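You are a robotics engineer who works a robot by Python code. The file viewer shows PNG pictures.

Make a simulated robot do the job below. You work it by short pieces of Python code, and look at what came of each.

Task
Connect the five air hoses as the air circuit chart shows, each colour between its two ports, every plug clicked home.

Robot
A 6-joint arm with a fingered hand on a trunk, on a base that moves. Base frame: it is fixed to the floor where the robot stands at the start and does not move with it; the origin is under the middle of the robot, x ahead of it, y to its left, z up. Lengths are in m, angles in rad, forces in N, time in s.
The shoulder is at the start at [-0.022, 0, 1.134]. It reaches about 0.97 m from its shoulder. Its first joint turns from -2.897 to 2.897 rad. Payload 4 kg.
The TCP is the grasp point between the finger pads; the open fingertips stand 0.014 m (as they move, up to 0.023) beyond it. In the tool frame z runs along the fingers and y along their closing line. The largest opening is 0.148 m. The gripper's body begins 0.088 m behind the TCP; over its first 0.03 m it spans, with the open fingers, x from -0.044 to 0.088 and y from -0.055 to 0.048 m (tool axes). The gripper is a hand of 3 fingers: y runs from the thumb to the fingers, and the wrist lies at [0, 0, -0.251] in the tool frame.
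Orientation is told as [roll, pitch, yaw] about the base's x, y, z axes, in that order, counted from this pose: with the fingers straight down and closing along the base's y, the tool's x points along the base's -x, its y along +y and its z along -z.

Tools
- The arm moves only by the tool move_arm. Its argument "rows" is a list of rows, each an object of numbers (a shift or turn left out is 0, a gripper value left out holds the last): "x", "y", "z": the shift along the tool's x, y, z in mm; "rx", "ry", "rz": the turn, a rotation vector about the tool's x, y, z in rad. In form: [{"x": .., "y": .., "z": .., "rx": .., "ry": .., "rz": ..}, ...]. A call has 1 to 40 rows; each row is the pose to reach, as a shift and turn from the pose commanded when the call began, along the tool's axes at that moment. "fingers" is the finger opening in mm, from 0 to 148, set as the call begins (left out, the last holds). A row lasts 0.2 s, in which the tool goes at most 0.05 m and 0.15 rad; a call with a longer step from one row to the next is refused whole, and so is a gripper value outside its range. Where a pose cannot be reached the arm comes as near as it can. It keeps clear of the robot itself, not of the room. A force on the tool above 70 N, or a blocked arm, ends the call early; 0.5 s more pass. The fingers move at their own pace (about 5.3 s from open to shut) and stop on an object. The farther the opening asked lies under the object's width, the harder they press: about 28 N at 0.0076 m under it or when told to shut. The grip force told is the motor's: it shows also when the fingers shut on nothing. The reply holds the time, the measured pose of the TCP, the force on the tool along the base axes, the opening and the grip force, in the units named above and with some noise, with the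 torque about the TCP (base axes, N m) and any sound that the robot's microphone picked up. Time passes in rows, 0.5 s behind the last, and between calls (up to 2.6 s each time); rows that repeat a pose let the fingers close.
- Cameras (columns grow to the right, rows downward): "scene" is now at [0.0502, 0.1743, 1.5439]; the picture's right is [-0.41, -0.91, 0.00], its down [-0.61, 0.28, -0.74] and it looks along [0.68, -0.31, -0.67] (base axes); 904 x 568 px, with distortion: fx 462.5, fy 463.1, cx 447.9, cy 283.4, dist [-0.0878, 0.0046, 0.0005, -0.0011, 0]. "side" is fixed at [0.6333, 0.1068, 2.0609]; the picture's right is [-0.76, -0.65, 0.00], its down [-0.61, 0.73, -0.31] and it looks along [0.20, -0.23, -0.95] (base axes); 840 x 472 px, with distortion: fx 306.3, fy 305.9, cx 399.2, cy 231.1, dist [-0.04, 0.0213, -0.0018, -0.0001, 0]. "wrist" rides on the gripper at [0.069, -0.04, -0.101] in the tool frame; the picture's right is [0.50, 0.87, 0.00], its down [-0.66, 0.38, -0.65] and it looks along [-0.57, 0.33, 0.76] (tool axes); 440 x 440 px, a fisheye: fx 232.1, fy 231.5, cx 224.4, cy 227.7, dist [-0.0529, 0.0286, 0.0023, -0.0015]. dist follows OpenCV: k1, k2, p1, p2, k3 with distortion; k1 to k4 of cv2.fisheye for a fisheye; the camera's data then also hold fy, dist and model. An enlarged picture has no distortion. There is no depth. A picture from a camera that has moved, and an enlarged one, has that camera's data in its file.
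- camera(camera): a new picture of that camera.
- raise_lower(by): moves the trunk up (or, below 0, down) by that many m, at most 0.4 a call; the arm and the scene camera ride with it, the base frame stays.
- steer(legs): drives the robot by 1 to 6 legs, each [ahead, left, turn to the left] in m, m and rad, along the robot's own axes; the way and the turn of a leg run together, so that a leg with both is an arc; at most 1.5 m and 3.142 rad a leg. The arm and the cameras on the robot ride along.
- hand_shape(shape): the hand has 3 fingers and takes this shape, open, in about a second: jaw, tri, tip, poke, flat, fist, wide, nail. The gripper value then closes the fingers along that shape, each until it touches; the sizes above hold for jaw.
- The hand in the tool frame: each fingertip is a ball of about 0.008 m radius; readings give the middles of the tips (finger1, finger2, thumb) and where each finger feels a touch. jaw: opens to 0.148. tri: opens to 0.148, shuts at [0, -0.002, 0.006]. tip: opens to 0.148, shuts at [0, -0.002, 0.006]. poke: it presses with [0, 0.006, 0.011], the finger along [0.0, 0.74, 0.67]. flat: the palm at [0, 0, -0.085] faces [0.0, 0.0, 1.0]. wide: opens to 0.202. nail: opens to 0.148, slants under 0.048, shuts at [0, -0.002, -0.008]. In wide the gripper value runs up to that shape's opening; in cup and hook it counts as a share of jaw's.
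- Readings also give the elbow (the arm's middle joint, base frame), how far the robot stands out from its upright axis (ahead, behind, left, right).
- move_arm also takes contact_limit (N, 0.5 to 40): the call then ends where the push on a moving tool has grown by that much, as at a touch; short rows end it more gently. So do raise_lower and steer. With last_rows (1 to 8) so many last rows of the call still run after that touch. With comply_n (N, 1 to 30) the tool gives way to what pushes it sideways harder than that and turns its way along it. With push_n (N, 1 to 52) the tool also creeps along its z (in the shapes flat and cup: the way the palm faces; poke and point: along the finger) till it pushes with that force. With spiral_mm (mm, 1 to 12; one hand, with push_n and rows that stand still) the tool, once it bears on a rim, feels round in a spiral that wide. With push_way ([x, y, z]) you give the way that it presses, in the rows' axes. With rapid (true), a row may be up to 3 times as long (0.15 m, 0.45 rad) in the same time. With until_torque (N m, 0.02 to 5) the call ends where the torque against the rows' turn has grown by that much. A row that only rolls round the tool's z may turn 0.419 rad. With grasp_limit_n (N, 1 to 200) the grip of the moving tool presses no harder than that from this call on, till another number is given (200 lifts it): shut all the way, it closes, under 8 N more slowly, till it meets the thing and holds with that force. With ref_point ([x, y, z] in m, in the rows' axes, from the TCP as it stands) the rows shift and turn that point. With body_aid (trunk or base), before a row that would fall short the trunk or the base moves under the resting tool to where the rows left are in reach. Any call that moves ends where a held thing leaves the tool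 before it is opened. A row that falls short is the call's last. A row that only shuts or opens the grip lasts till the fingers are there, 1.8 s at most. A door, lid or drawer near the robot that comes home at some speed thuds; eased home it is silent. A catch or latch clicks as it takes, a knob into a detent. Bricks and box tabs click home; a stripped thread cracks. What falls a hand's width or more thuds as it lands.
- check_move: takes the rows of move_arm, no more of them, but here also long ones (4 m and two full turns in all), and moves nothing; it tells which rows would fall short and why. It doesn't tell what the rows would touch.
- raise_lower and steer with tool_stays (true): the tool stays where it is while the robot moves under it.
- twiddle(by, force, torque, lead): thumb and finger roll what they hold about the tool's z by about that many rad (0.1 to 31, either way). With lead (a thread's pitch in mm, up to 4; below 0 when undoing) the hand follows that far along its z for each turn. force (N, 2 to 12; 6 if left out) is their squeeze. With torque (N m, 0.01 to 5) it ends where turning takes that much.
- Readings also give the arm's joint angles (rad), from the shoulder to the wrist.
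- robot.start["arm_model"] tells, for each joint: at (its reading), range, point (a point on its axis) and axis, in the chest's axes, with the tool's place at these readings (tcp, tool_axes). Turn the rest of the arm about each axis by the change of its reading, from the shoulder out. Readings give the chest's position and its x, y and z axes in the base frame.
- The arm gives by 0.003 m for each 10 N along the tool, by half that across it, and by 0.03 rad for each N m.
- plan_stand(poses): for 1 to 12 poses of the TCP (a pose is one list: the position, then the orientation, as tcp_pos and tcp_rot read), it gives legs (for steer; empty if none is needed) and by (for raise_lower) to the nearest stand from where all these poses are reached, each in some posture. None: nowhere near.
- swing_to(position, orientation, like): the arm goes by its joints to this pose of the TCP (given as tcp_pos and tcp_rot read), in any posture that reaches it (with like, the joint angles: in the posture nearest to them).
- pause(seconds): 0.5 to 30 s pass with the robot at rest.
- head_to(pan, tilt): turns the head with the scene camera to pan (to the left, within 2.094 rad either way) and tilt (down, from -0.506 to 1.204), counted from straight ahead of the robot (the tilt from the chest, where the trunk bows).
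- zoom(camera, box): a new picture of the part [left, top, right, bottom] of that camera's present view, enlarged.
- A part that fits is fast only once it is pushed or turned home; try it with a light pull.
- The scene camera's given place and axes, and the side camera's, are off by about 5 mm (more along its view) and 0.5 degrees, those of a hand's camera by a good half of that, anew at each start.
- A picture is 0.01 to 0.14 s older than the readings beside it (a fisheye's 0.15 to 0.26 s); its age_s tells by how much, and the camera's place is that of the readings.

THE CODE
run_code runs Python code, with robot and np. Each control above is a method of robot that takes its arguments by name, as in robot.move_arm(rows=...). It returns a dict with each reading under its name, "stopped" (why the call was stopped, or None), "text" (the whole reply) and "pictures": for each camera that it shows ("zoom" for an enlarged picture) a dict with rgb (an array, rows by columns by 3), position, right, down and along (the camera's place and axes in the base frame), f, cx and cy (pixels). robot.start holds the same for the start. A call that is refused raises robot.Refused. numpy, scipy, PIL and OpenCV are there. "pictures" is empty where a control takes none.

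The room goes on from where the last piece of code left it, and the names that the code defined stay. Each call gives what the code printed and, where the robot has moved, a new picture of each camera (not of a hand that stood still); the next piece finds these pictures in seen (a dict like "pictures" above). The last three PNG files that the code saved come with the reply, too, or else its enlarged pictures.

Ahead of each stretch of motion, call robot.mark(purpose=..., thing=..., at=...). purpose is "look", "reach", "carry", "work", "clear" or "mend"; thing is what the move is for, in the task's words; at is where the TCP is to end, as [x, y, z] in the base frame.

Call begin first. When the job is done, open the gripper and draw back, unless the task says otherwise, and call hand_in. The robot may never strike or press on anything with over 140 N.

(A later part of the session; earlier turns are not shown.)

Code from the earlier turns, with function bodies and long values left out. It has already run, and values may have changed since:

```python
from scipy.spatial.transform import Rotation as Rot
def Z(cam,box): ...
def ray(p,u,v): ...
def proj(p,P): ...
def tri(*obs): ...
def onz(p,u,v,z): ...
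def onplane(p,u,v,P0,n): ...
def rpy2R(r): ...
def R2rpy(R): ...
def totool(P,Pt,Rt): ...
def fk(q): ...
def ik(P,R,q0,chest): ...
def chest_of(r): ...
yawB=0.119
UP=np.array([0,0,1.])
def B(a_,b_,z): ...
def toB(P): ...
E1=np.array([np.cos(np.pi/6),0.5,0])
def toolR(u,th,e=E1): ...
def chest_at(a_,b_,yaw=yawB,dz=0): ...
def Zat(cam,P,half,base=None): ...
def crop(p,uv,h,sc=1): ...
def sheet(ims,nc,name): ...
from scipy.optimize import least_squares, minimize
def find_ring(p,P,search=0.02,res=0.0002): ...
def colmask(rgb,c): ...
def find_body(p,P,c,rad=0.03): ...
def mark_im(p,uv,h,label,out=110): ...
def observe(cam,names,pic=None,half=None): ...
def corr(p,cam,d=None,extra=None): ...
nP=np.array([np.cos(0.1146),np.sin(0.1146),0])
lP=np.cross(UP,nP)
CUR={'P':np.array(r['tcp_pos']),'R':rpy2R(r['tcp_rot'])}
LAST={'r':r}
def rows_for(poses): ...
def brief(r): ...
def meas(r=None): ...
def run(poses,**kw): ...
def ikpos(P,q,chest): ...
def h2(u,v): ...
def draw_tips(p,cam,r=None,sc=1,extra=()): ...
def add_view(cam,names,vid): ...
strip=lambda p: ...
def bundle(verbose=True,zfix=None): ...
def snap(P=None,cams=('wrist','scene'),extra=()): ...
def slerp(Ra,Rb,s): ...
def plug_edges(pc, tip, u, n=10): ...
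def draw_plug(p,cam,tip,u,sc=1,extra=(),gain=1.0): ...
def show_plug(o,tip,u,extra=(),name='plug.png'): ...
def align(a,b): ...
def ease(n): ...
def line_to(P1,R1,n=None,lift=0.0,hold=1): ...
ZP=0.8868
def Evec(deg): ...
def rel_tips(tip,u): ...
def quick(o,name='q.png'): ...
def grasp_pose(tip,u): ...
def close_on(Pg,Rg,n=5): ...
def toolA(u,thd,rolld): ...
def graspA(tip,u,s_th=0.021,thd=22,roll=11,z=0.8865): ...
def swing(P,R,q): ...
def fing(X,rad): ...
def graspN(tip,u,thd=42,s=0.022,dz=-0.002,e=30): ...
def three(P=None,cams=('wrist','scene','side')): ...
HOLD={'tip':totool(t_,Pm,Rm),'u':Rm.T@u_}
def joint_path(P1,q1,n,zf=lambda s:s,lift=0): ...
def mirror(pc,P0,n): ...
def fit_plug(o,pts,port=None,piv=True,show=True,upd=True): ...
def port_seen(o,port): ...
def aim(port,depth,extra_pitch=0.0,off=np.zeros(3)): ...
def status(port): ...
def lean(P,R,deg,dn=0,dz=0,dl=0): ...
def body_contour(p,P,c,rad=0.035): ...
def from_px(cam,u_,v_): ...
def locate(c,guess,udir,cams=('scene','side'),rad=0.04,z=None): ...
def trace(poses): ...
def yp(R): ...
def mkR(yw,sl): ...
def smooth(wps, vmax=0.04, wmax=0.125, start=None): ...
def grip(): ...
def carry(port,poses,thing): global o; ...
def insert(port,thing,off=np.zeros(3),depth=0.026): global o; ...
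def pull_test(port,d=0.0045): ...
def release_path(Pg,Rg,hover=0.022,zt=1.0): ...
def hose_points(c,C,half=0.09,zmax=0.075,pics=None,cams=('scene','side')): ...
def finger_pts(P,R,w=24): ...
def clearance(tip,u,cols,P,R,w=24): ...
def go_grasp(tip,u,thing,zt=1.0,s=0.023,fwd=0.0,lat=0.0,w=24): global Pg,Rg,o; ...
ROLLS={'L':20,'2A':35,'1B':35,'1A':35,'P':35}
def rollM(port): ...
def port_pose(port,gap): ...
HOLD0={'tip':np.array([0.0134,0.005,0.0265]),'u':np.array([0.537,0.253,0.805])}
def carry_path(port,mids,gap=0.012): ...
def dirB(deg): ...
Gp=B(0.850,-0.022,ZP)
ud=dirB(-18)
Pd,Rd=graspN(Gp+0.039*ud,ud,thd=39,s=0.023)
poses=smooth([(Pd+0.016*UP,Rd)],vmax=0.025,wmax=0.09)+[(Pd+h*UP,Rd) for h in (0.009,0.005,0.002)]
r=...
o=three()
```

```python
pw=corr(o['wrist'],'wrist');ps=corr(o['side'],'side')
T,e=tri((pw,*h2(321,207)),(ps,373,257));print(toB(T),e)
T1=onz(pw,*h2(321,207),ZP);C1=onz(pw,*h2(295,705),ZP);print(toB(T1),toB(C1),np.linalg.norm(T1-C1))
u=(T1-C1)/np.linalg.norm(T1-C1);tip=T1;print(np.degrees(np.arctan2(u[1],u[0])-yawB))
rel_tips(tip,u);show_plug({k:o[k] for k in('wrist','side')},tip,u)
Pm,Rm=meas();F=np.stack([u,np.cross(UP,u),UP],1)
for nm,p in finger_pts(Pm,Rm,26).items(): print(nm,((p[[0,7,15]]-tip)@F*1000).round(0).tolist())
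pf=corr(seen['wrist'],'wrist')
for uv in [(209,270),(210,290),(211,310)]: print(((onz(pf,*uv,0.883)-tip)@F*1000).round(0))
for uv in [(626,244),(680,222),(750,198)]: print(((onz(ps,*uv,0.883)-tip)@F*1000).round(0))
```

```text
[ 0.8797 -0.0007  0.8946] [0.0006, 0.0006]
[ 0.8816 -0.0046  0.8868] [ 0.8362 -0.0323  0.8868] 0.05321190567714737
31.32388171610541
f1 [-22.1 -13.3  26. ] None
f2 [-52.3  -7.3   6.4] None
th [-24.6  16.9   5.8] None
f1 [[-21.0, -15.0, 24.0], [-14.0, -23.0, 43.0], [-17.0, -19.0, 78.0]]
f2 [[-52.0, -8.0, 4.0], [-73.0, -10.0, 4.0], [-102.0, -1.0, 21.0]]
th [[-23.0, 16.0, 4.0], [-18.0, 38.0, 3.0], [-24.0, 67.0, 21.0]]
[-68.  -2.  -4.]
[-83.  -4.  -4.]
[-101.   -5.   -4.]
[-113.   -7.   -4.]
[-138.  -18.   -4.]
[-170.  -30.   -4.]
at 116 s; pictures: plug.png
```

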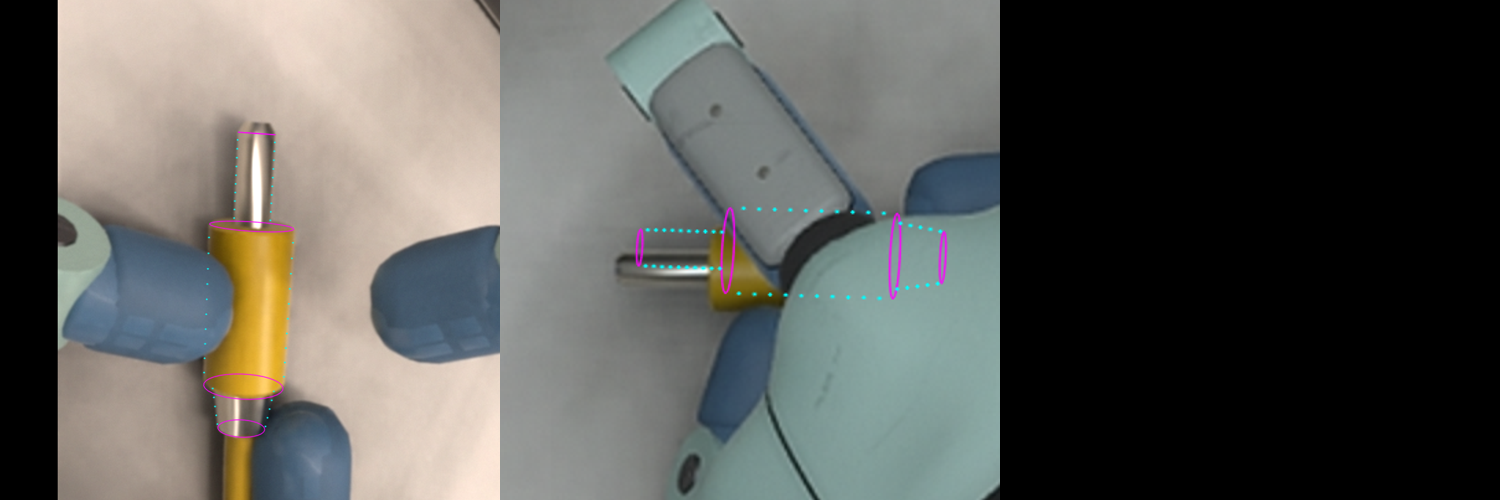

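```python
def trace2(poses,dch=np.zeros(3),q=None):
    ch=chest_of(LAST['r']);ch=(ch[0]+dch,ch[1]);q=np.array(LAST['r']['joint angles']) if q is None else q;Q=[];E=[]
    for P,R in poses:
        q,er=ik(P,R,q,ch);Q.append(q);E.append(er)
    Q=np.array(Q);print('  n',len(poses),'err',round(max(E),4),'end',Q[-1].round(2),'maxdq',np.abs(np.diff(Q,axis=0)).max(0).round(2),'q5',Q[:,5].max().round(2),'q4',Q[:,4].min().round(2),Q[:,4].max().round(2));return Q[-1]
HOLD.update(HOLD0)
Pg,Rg=graspN(tip,u,thd=38,s=0.023)
p1=smooth([(Pg+0.012*UP,Rg)]);P1,R1=port_pose('L',0.012);p2=smooth([(P1,R1)],start=p1[-1])
for d in [(0,0,0),(0,0,0.03),(0,0,-0.06),(0,0,-0.1),(0.05,0,0),(0.05,0,0.03),(0,0.2,0),(0,0.3,0)]:
    print(d);q=trace2(p1,d[0]*nP+d[1]*lP+d[2]*UP);trace2(p2,d[0]*nP+d[1]*lP+d[2]*UP,q)
```

```text
(0, 0, 0)
  n 7 err 0.0002 end [-0.33  0.78  0.    1.55  4.29 -0.11 -3.43] maxdq [0.03 0.03 0.   0.05 1.53 0.1  1.65] q5 -0.02 q4 1.7 4.29
  n 8 err 0.0002 end [-0.55  0.88  0.    1.45  7.71 -0.73 -6.55] maxdq [0.03 0.04 0.   0.07 1.33 0.11 1.29] q5 -0.04 q4 5.55 7.71
(0, 0, 0.03)
  n 7 err 0.0002 end [-0.33  0.84  0.    1.54 -1.56 -0.1   2.41] maxdq [0.03 0.03 0.   0.05 1.43 0.1  1.31] q5 -0.03 q4 -1.56 1.83
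  n 8 err 0.0001 end [-0.55  0.93  0.    1.43  1.38 -0.74 -0.2 ] maxdq [0.03 0.04 0.   0.07 0.75 0.1  0.7 ] q5 -0.08 q4 -0.34 1.38
(0, 0, -0.06)
  n 7 err 0.0002 end [-0.34  0.67  0.    1.56  3.72 -0.18 -2.86] maxdq [0.03 0.03 0.   0.05 0.7  0.11 0.82] q5 -0.12 q4 2.04 3.72
  n 8 err 0.0001 end [-0.56  0.77  0.    1.47  1.54 -0.73 -0.4 ] maxdq [0.03 0.04 0.   0.06 1.61 0.12 1.65] q5 -0.07 q4 1.33 3.42
(0, 0, -0.1)
  n 7 err 0.0002 end [-0.34  0.61  0.    1.54  3.54 -0.24 -2.67] maxdq [0.03 0.03 0.   0.05 0.47 0.11 0.58] q5 -0.2 q4 2.16 3.54
  n 8 err 0.0001 end [-0.56  0.7   0.    1.46  1.62 -0.73 -0.51] maxdq [0.03 0.04 0.   0.06 0.75 0.12 0.79] q5 -0.12 q4 1.55 3.27
(0.05, 0, 0)
  n 7 err 0.0001 end [-0.37  0.69  0.    1.75 -0.84 -0.1   1.72] maxdq [0.03 0.03 0.   0.05 1.08 0.09 0.96] q5 -0.09 q4 -0.84 1.72
  n 8 err 0.0002 end [-0.6   0.8   0.    1.64  1.35 -0.78 -0.11] maxdq [0.03 0.03 0.   0.06 0.43 0.1  0.37] q5 -0.14 q4 0.0 1.35
(0.05, 0, 0.03)
  n 7 err 0.0001 end [-0.36  0.76  0.    1.74 -0.59 -0.14  1.45] maxdq [0.03 0.03 0.   0.05 0.73 0.08 0.6 ] q5 -0.14 q4 -0.59 1.64
  n 8 err 0.0001 end [-0.6   0.86  0.    1.62  1.31 -0.79 -0.05] maxdq [0.03 0.03 0.   0.06 0.35 0.09 0.3 ] q5 -0.19 q4 -0.01 1.31
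(0, 0.2, 0)
  n 7 err 0.0001 end [ 0.03  0.71  0.    1.69 -1.67 -0.34  2.25] maxdq [0.04 0.01 0.   0.04 0.88 0.09 0.75] q5 -0.12 q4 -1.67 1.27
  n 8 err 0.0001 end [-0.22  0.72  0.    1.78  0.85 -0.6   0.15] maxdq [0.04 0.02 0.   0.04 0.44 0.08 0.39] q5 -0.27 q4 -1.35 0.85
(0, 0.3, 0)
  n 7 err 0.0001 end [ 0.21  0.73  0.    1.64 -1.81 -0.47  2.26] maxdq [0.04 0.02 0.   0.05 0.75 0.09 0.63] q5 -0.13 q4 -1.81 0.74
  n 8 err 0.0002 end [-0.02  0.7   0.    1.83  0.53 -0.55  0.34] maxdq [0.04 0.02 0.   0.05 0.36 0.07 0.31] q5 -0.35 q4 -1.58 0.53
at 116 s; pictures: none, as the robot has not moved
```

```python
Gp=tip-0.039*u+0.001*np.cross(UP,u);ud=dirB(19);Pg,Rg=graspN(Gp+0.039*ud,ud,thd=39,s=0.023)
P0,R_0=CUR['P'],CUR['R']
poses=[(P0+0.003*UP,R_0)]+smooth([((P0+Pg)/2+0.008*UP,slerp(R_0,Rg,0.45)),(Pg+0.004*UP,Rg)],start=(P0+0.003*UP,R_0),wmax=0.1)
assert trace(poses)
robot.mark(purpose='mend',thing='yellow hose plug',at=Pg.tolist())
r=run(poses,fingers=26)
o=three(cams=('wrist','side'));quick(o);rel_tips(tip,u);show_plug(o,tip,u)
```

```text
rows 8 ok True q end [-0.39  0.79  0.    1.58  1.33 -0.07 -0.27] max dq [0.02 0.03 0.   0.05 0.2  0.08 0.11] q5 -0.6 -0.07 step 0.003 0.092
t: 118.5 | tcp_pos: [0.8529, 0.0817, 0.8917] | tcp_rot: [0.389, 0.576, -2.047] | contact_force: [1.1, 0.5, 0.2] | wrist_torque: [-0.02, 0.0, 0.03] | width: 0.0262 | gripper_force: 0.0 | fingertips: [[0.0183, 0.0104, -0.0079], [-0.0187, 0.0104, -0.0081], [-0.0001, -0.021, -0.0076]] | joint angles: [-0.389, 0.791, 0.0, 1.574, 1.295, -0.073, -0.236] | joints allow a turn about the tool's z of: [3.491, -2.967] | chest position: [0.1933, -0.265, 1.1378]
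  err mm [-0.4941  0.7503 -0.8982] rot [-0.002  -0.003   0.0027]
f1 [-18.3  -2.4  24.3] None
f2 [-46.7 -15.3   4.3] None
th [-38.4  20.3   4.1] None
at 119 s; pictures: scene, wrist, side, w.png, sd.png, plug.png
```

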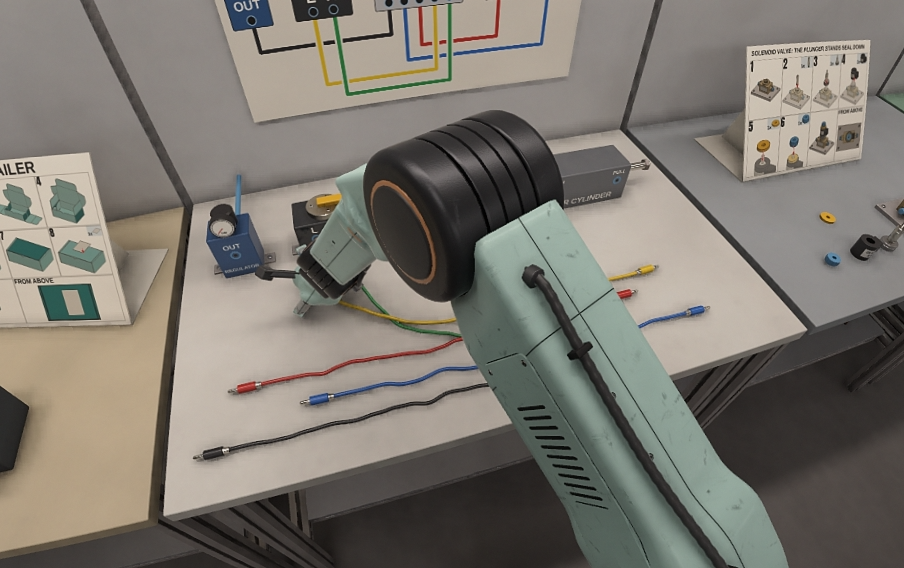

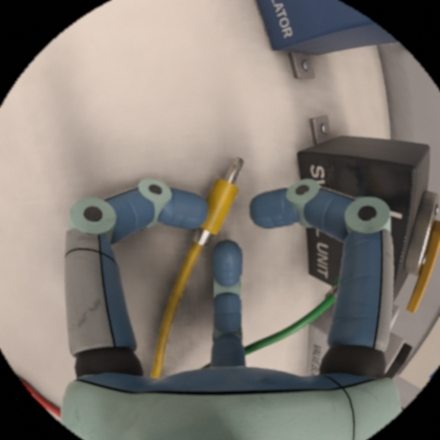

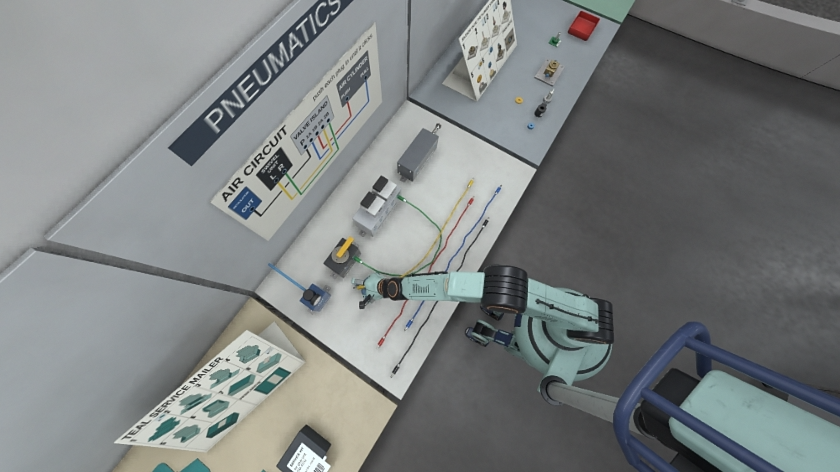

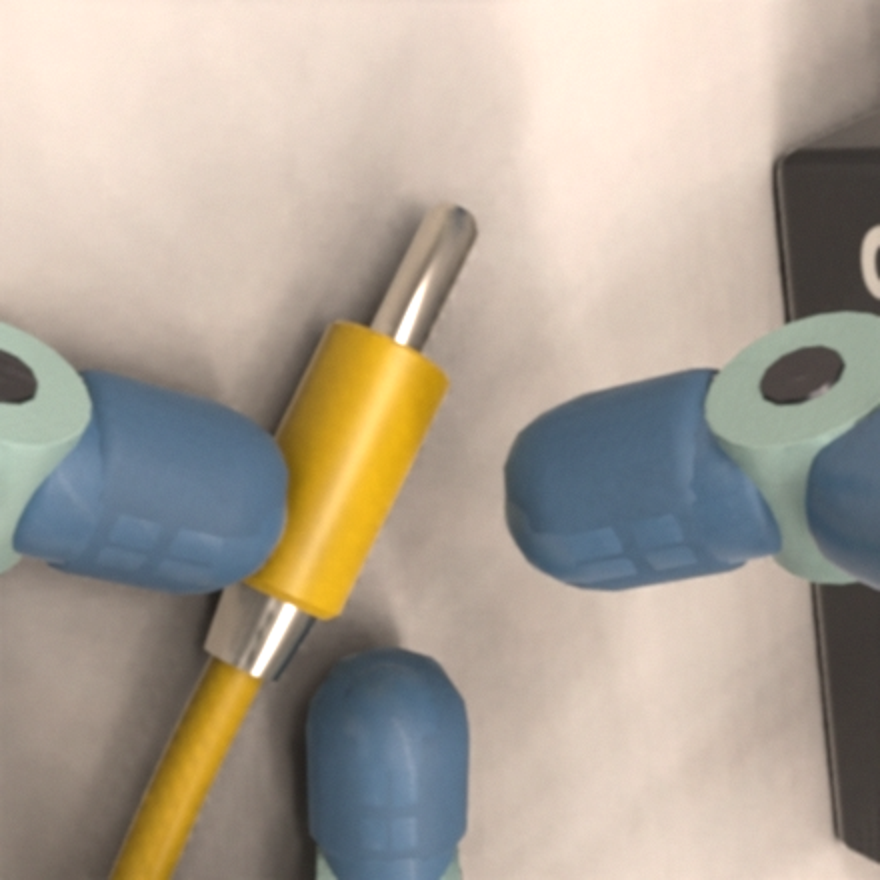

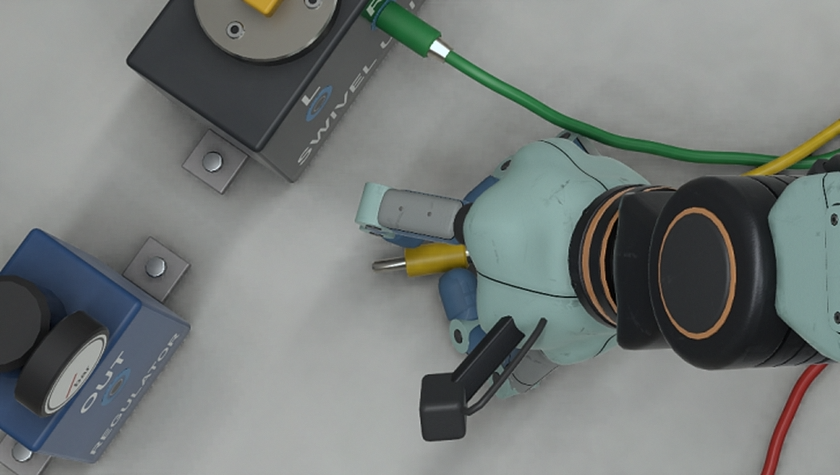

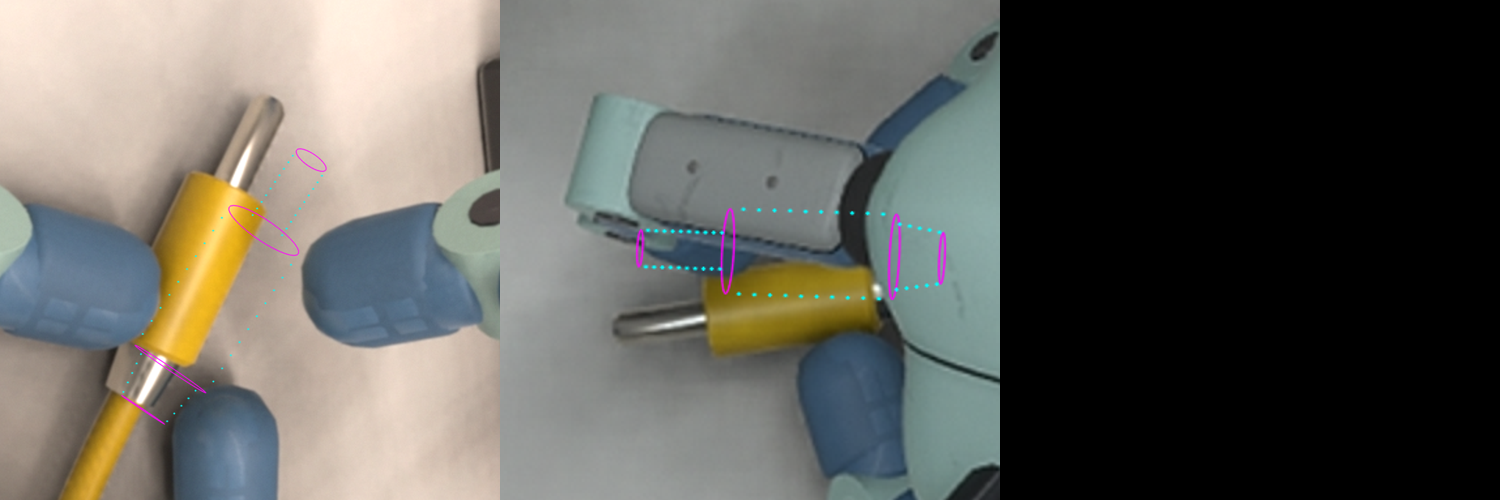

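```python
pw=corr(o['wrist'],'wrist');ps=corr(o['side'],'side')
T,e=tri((pw,*h2(458,215)),(ps,373,266));print(toB(T),e)
T,e=tri((pw,*h2(391,352)),(ps,407,261));print(toB(T),e)
T1=onz(pw,*h2(458,215),ZP);C1=onz(pw,*h2(240,662),ZP);print(toB(T1),toB(C1),np.linalg.norm(T1-C1))
print('side',toB(onz(ps,373,266,ZP)),toB(onz(ps,407,261,ZP)),toB(onz(ps,465,255,ZP)))
u=(T1-C1)/np.linalg.norm(T1-C1);tip=T1;print(np.degrees(np.arctan2(u[1],u[0])-yawB))
rel_tips(tip,u);show_plug({k:o[k] for k in('wrist','side')},tip,u)
port_seen({'side':o['side']},'L');port_seen({'side':o['side']},'OUT')
```

```text
[0.8759 0.0069 0.8864] [0.0008, 0.0008]
[ 0.8637 -0.0035  0.8868] [0.0008, 0.0008]
[0.8753 0.0064 0.8868] [ 0.8359 -0.0279  0.8868] 0.05215290129997111
side [0.8761 0.0076 0.8868] [ 0.8643 -0.0029  0.8868] [ 0.8433 -0.0199  0.8868]
41.06644571306673
f1 [-20.9 -11.7  24.3] None
f2 [-51.  -19.6   4.3] None
th [-36.8  14.    4.1] None
side ring q 0.85 offset (l,z) mm [ 0.2 -0.3]
side ring q 0.75 offset (l,z) mm [ 0.6 -0.6]
at 119 s; pictures: plug.png
```

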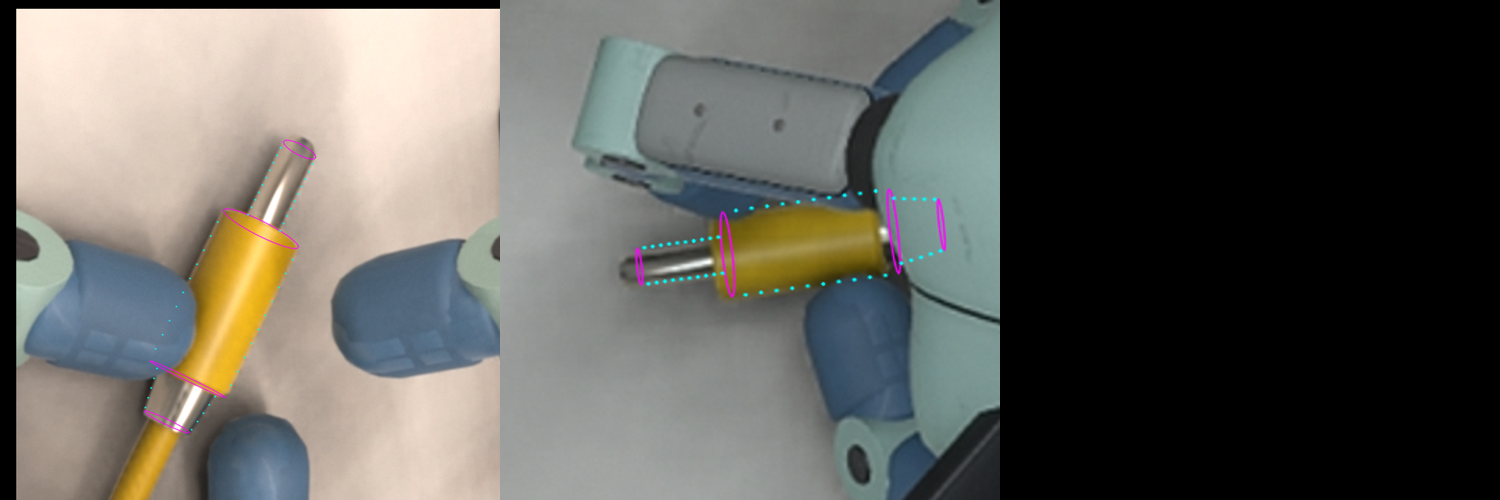

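```python
def fkw(q,ch=None):
    cp,cR=ch or chest_of(LAST['r']);p,r_,_,_=fk(q);return cp+cR@p,cR@r_
q0=np.array(LAST['r']['joint angles']);p_,r_=fkw(q0);Pm,Rm=meas()
print('model err',(p_-Pm)*1000,Rot.from_matrix(r_@Rm.T).as_rotvec())
def wrist_path(Ps,ss,qa,qb):
    # poses whose three wrist joints run straight from qa to qb while the TCP follows Ps
    out=[];q=np.array(qa,float)
    for P,s in zip(Ps,ss):
        q[4:]=qa[4:]+s*(qb[4:]-qa[4:])
        def f(x):
            qq=q.copy();qq[[0,1,3]]=x;return fkw(qq)[0]-P
        q[[0,1,3]]=least_squares(f,q[[0,1,3]]).x;out.append((P,fkw(q)[1]))
    return out
ud=dirB(41);Gp=tip-0.039*u
Pg,Rg=graspN(Gp+0.039*ud,ud,thd=39,s=0.023)
ch=chest_of(LAST['r']);qa,_=ik(CUR['P'],CUR['R'],q0,ch);qs=qa.copy();qs[5]=0.2;qb,e=ik(Pg+0.004*UP,Rg,qs,ch);print(qa,qb,e)
ss=np.array([0.1,0.38,0.65,0.87,1.0])
poses=wrist_path([CUR['P']+s*(Pg+0.004*UP-CUR['P']) for s in ss],ss,qa,qb)
for P,R in poses:
    yw,sl=yp(R);print(toB(P),np.degrees([yw-yawB,sl,Rot.from_matrix(mkR(yw,sl).T@R).as_rotvec()[2]]).round(1))
trace(poses)
print(robot.check_move(rows=rows_for(poses))['text'])
```

```text
model err [ 0.8868 -0.1111 -0.051 ] [0.0015 0.002  0.0004]
[-0.389   0.7882  0.      1.5762  1.3157 -0.0738 -0.2536] [-0.3002  0.8032  0.      1.533   1.3372  0.2346 -0.6368] 6.395960911663927e-07
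[ 0.8567 -0.0201  0.8926] [21.1 38.7 -0. ]
[ 0.8556 -0.0178  0.8926] [27.3 38.3 -0. ]
[ 0.8546 -0.0157  0.8926] [33.3 38.3  0.1]
[ 0.8537 -0.0139  0.8926] [38.2 38.7  0.1]
[ 0.8532 -0.0128  0.8926] [41. 39.  0.]
rows 5 ok True q end [-0.3   0.8   0.    1.53  1.34  0.23 -0.64] max dq [0.02 0.01 0.   0.01 0.02 0.09 0.12] q5 -0.04 0.23 step 0.002 0.107
every row is in reach
fingertips at the last pose, as now bent (base frame): [[0.855, 0.097, 0.911], [0.852, 0.067, 0.891], [0.825, 0.091, 0.892]]
at 119 s; pictures: scene, wrist, side
```

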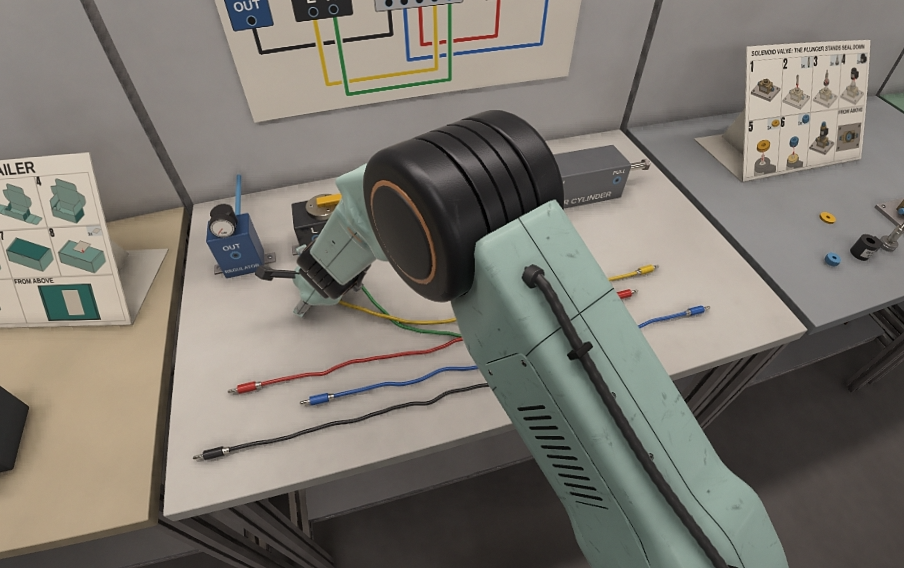

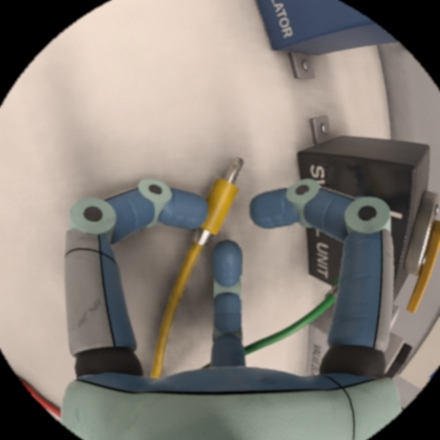

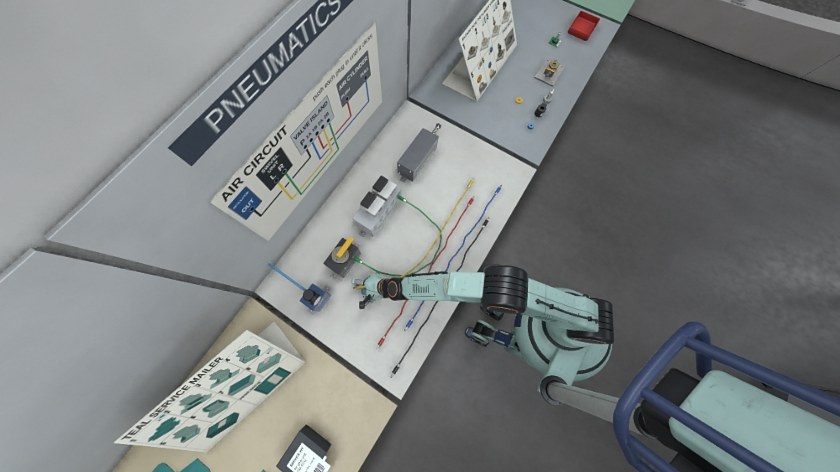

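```python
l_=np.cross(UP,u);Pg=Pg-0.002*l_
qb,e=ik(Pg+0.003*UP,Rg,qb,ch)
poses=wrist_path([CUR['P']+s*(Pg+0.003*UP-CUR['P'])+0.002*np.sin(np.pi*s)*UP for s in ss],ss,qa,qb)+[(Pg+0.001*UP,Rg)]
assert trace(poses)
robot.mark(purpose='mend',thing='yellow hose plug',at=Pg.tolist())
r=run(poses)
o=three(cams=('wrist','side'));quick(o);rel_tips(tip,u);show_plug(o,tip,u)
```

```text
rows 6 ok True q end [-0.3   0.81  0.    1.53  1.35  0.24 -0.65] max dq [0.03 0.01 0.   0.01 0.02 0.09 0.12] q5 -0.04 0.24 step 0.002 0.107
t: 120.0 | tcp_pos: [0.849, 0.0874, 0.8903] | tcp_rot: [0.379, 0.574, -1.675] | contact_force: [-0.2, -0.3, 2.7] | wrist_torque: [-0.04, 0.09, -0.02] | width: 0.026 | gripper_force: 0.1 | fingertips: [[0.0183, 0.0104, -0.0079], [-0.0183, 0.0111, -0.0075], [-0.0007, -0.0199, -0.0095]] | touch: [-, -, [-0.0041, -0.0441, -0.0071]] | joint angles: [-0.3, 0.808, 0.0, 1.527, 1.318, 0.232, -0.614] | joints allow a turn about the tool's z of: [3.665, -2.443] | chest position: [0.193, -0.2652, 1.1378]
  err mm [-1.1809  0.3436  0.7018] rot [-0.0019  0.005  -0.0038]
f1 [-18.4  -0.9  22.8] None
f2 [-42.7 -19.7   2.9] None
th [-44.   16.    4.3] [-54.1  35.3  -6.9]
at 120 s; pictures: scene, wrist, side, w.png, sd.png, plug.png
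```

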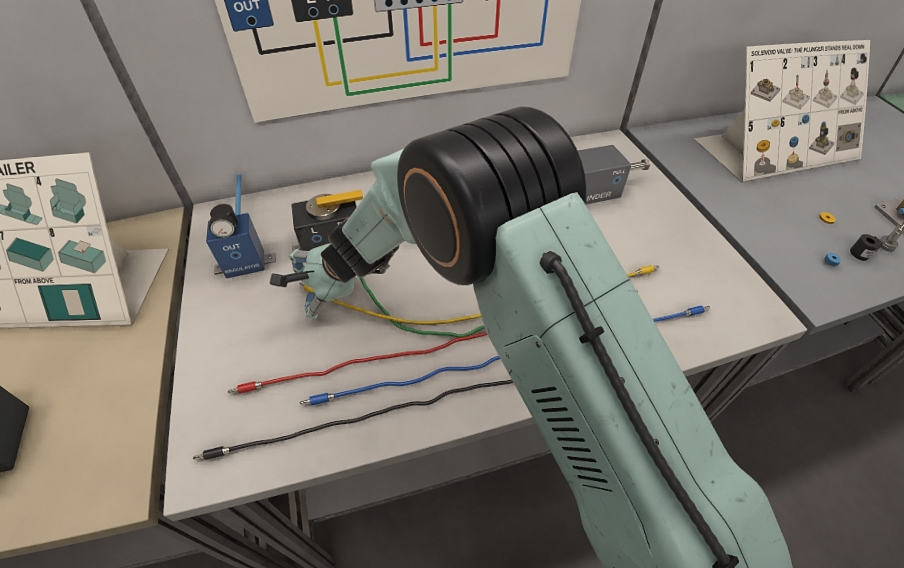

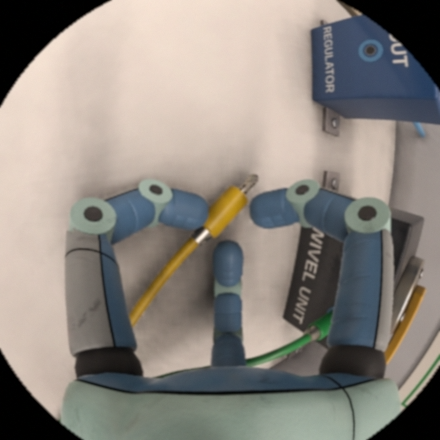

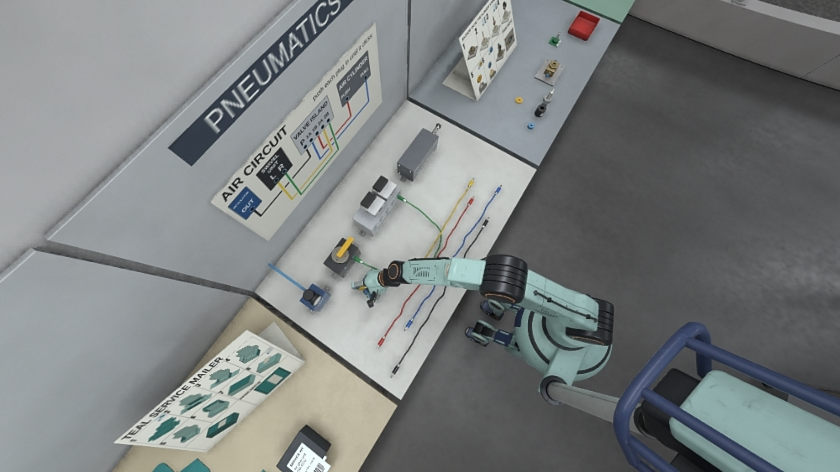

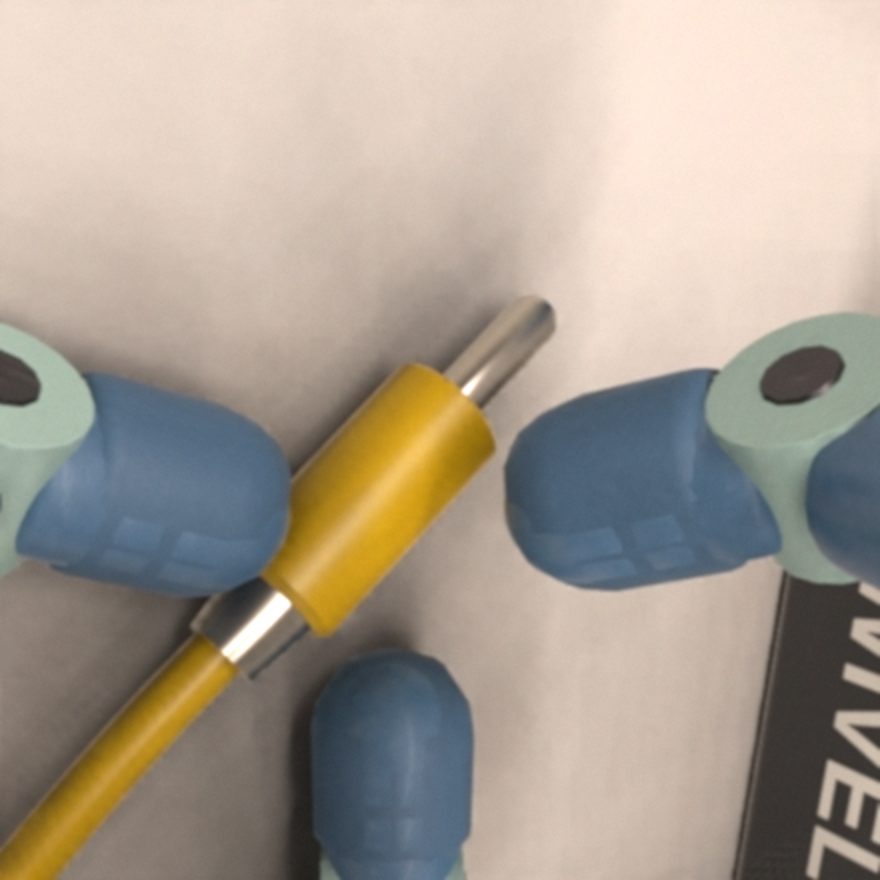

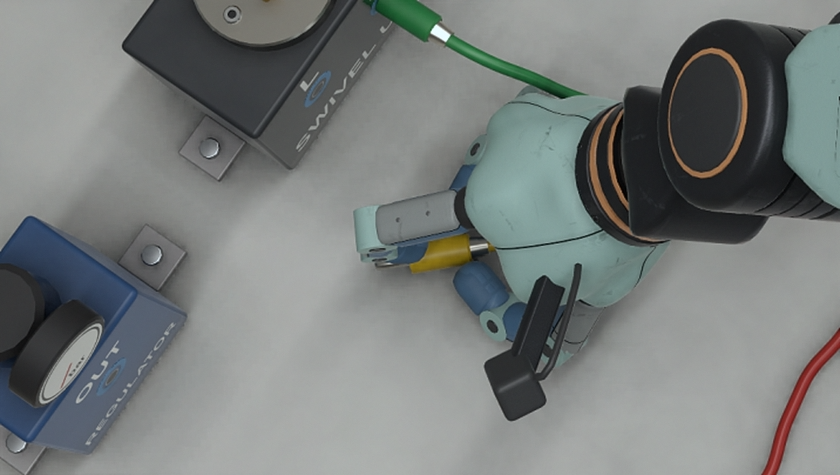

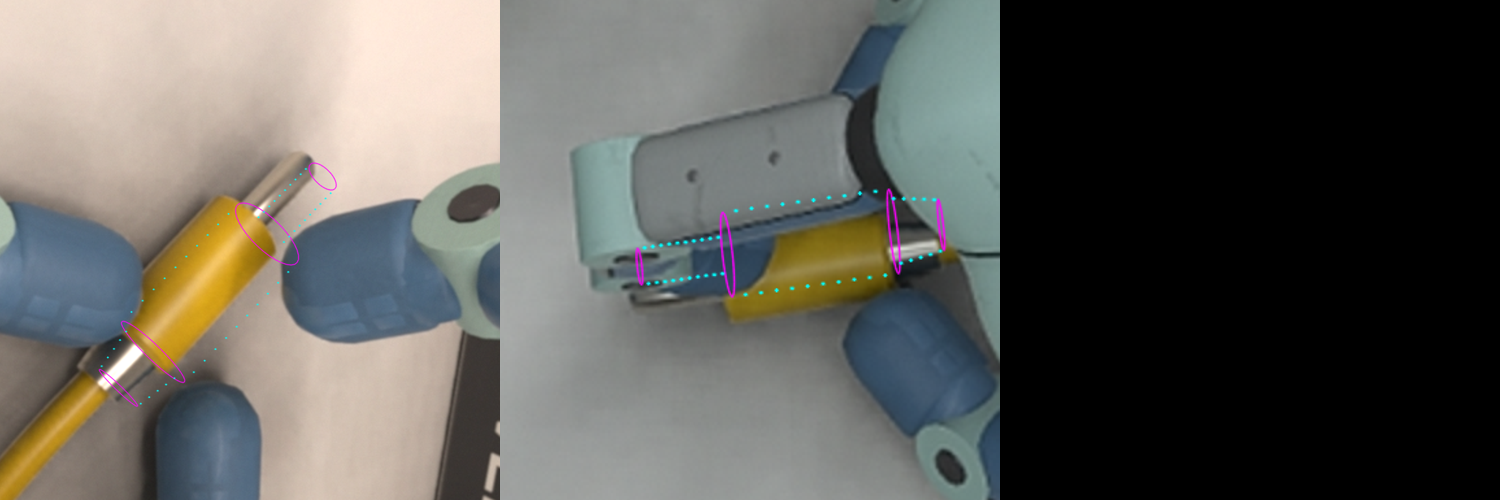

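```python
pw=corr(o['wrist'],'wrist')
T1=onz(pw,*h2(538,311),ZP);C1=onz(pw,*h2(222,653),ZP);print(toB(T1),toB(C1),np.linalg.norm(T1-C1))
u=(T1-C1)/np.linalg.norm(T1-C1);tip=T1;print(np.degrees(np.arctan2(u[1],u[0])-yawB));rel_tips(tip,u)
Pg=Pg+0.002*l_
r=run([(Pg-UP*h,Rg) for h in (0.0005,0.0015,0.0025,0.0025,0.0025,0.0025,0.0025,0.0025,0.0025)],fingers=0,grasp_limit_n=7)
rel_tips(tip,u)
o=three(cams=('wrist','side'));quick(o);show_plug(o,tip,u)
```

```text
[0.8698 0.0079 0.8868] [ 0.8325 -0.0267  0.8868] 0.05084781136777666
42.908058705472996
f1 [-15.5  -5.3  22.8] None
f2 [-40.4 -23.2   2.9] None
th [-40.5  12.5   4.3] [-50.   32.1  -6.9]
t: 122.0 | tcp_pos: [0.8468, 0.086, 0.8875] | tcp_rot: [0.379, 0.574, -1.675] | contact_force: [-0.8, 0.9, 9.9] | mean force: [-0.52, 1.4, 9.82] | wrist_torque: [-0.03, 0.12, -0.07] | width: 0.0119 | gripper_force: 6.9 | fingertips: [[0.0076, 0.0031, -0.011], [-0.0117, 0.0078, -0.0083], [-0.0003, -0.015, -0.008]] | touch: [[0.0022, 0.0017, -0.0035], [-0.0098, 0.002, -0.0026], [-0.0052, -0.0103, -0.0015]] | joint angles: [-0.302, 0.81, 0.0, 1.534, 1.347, 0.232, -0.644] | joints allow a turn about the tool's z of: [3.665, -2.269] | chest position: [0.1905, -0.266, 1.1378]
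  err mm [-2.2176 -2.2932  1.4018] rot [-0.0019  0.005  -0.0038]
f1 [-29.9  -3.   14.4] [-29.5  -4.5   5.2]
f2 [-40.  -16.4   3.2] [-37.2 -10.5  -2. ]
th [-40.    9.1   2.1] [-37.7   2.5  -4.2]
at 122 s; pictures: scene, wrist, side, w.png, sd.png, plug.png
```

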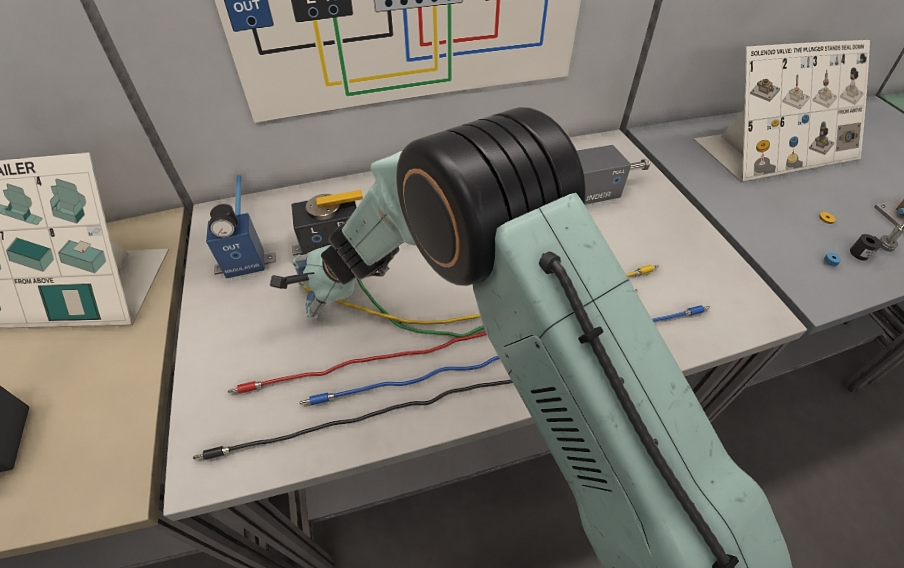

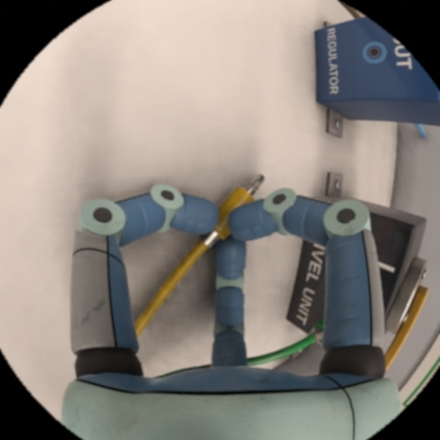

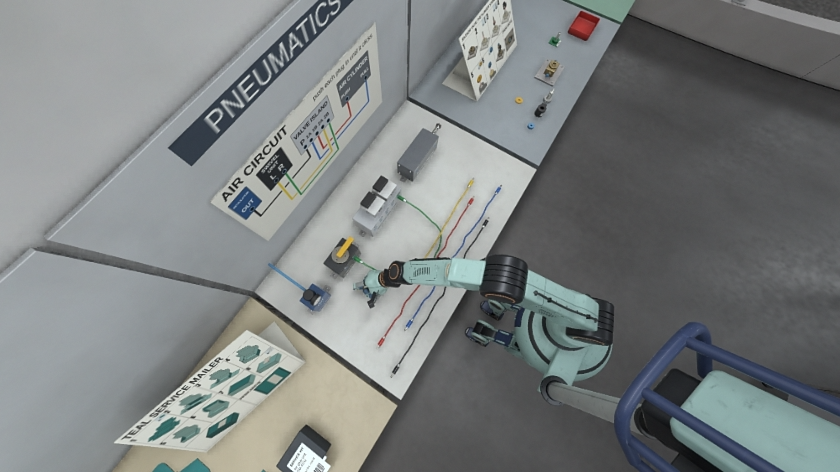

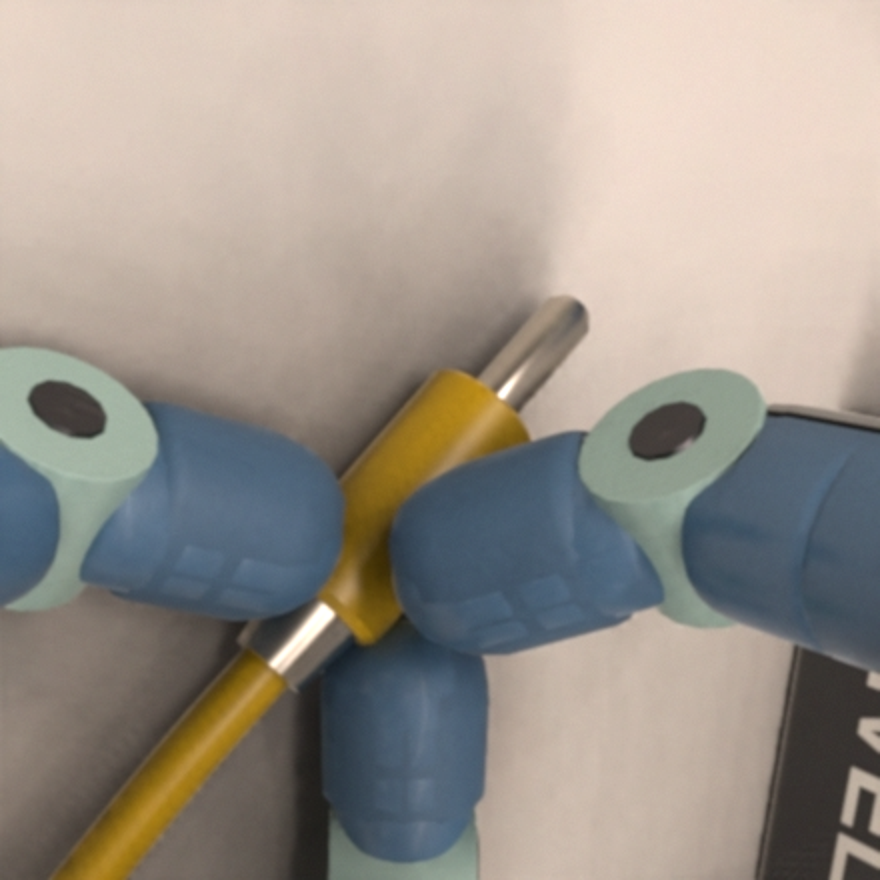

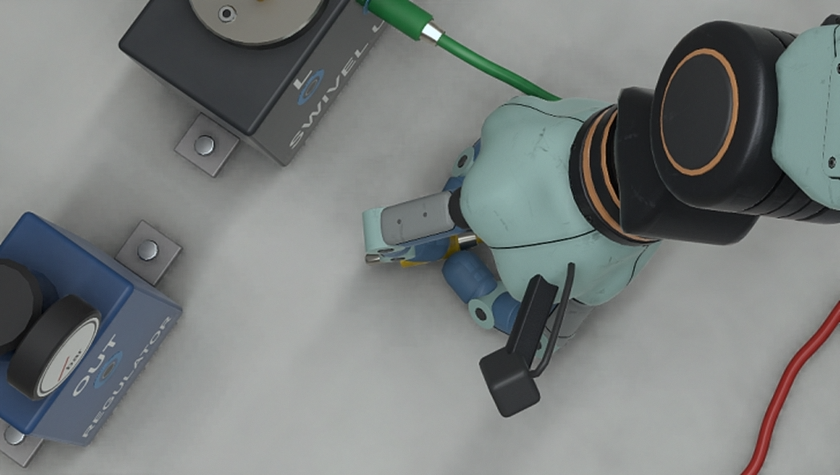

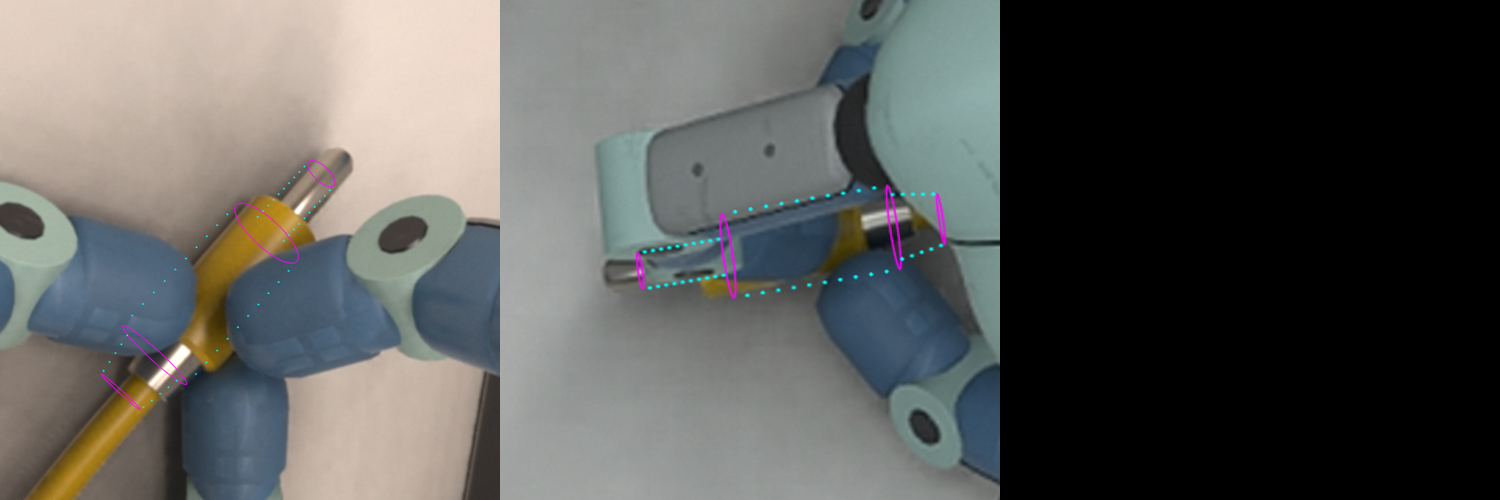

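```python
ROLLS['L']=10;HOLD.update(HOLD0);HOLD['tip']=HOLD0['tip']+0.004*HOLD0['u']
def hold_state():
    r=LAST['r'];tc=r.get('touch') or [None]*3
    print('f1 r,z',round(np.array(r['fingertips'][0])@E1*1000,1),r['fingertips'][0][2]*1000,'touch',[t is not None for t in tc],'w',r['width'])
P1,R1=port_pose('L',0.016)
a_=[(Pg+UP*h,Rg) for h in (0,0.004,0.010)]
ch=chest_of(LAST['r']);qa,_=ik(*a_[-1],np.array(LAST['r']['joint angles']),ch);qb,e=ik(P1,R1,[-0.55,0.88,0,1.45,1.4,-0.7,-0.25],ch);print(qa,qb,e)
ss=np.array([0.04,0.11,0.2,0.31,0.42,0.53,0.64,0.74,0.83,0.91,0.97,1.0])
Pa=a_[-1][0]
Ps=[Pa+s*(P1-Pa)+UP*(P1-Pa)[2]*0.8*s*(1-s) for s in ss]
poses=a_+wrist_path(Ps,ss,qa,qb);poses[-1]=(P1,R1)
for P,R in poses:
    yw,sl=yp(R);print(toB(P+R@HOLD['tip']),np.degrees([yw-yawB,sl,Rot.from_matrix(mkR(yw,sl).T@R).as_rotvec()[2]]).round(1))
assert trace(poses)
robot.mark(purpose='carry',thing='yellow hose plug',at=P1.tolist())
r=run(poses[:5],grasp_limit_n=9);hold_state()
o=three(cams=('wrist','side'));quick(o)
```

```text
[-0.3001  0.7986  0.      1.5217  1.2701  0.239  -0.5678] [-0.5217  0.8236  0.      1.5344  1.3135 -0.6172 -0.0285] 5.020438779315757e-05
[0.8753 0.0098 0.8759] [41. 39.  0.]
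[0.8753 0.0098 0.8799] [41. 39.  0.]
[0.8753 0.0098 0.8859] [41. 39.  0.]
[0.8772 0.008  0.8886] [38.5 39.  -1. ]
[0.8805 0.0048 0.8932] [34.1 39.1 -2.7]
[0.8845 0.0007 0.8989] [28.5 39.6 -4.8]
[ 0.8894 -0.0045  0.9053] [22.  40.6 -7.2]
[ 0.894  -0.0097  0.9112] [15.8 42.  -9.2]
[ 0.8985 -0.0149  0.9166] [ 10.   43.8 -10.7]
[ 0.9027 -0.0203  0.9214] [  4.7  45.9 -11.8]
[ 0.9064 -0.0251  0.9253] [  0.1  48.1 -12.4]
[ 0.9095 -0.0295  0.9284] [ -3.7  50.3 -12.6]
[ 0.9122 -0.0333  0.9309] [ -6.9  52.3 -12.6]
[ 0.9141 -0.0362  0.9326] [ -9.1  54.  -12.4]
[ 0.915  -0.0377  0.9333] [-10.2  54.8 -12.2]
rows 15 ok True q end [-0.52  0.82  0.    1.53  1.31 -0.62 -0.03] max dq [0.03 0.02 0.   0.02 0.04 0.09 0.1 ] q5 -0.62 0.24 step 0.007 0.089
t: 123.5 | tcp_pos: [0.851, 0.087, 0.9051] | tcp_rot: [0.414, 0.56, -1.732] | contact_force: [0.2, -0.3, -0.2] | wrist_torque: [0.05, 0.0, 0.03] | width: 0.0105 | gripper_force: 6.1 | fingertips: [[0.006, 0.0034, -0.0116], [-0.0118, 0.0092, -0.0082], [0.0002, -0.0141, -0.0078]] | touch: [[0.0001, 0.0007, -0.0053], [-0.0101, 0.002, -0.0009], [-0.0036, -0.0095, -0.0023]] | joint angles: [-0.326, 0.773, 0.0, 1.559, 1.346, 0.143, -0.583] | joints allow a turn about the tool's z of: [3.665, -2.443] | chest position: [0.1916, -0.2658, 1.1383]
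  err mm [-1.0022  0.9325 -0.871 ] rot [0.0003 0.0002 0.0041]
f1 r,z 6.9 -11.6 touch [True, True, True] w 0.0105
at 123 s; pictures: scene, wrist, side, w.png, sd.png
```

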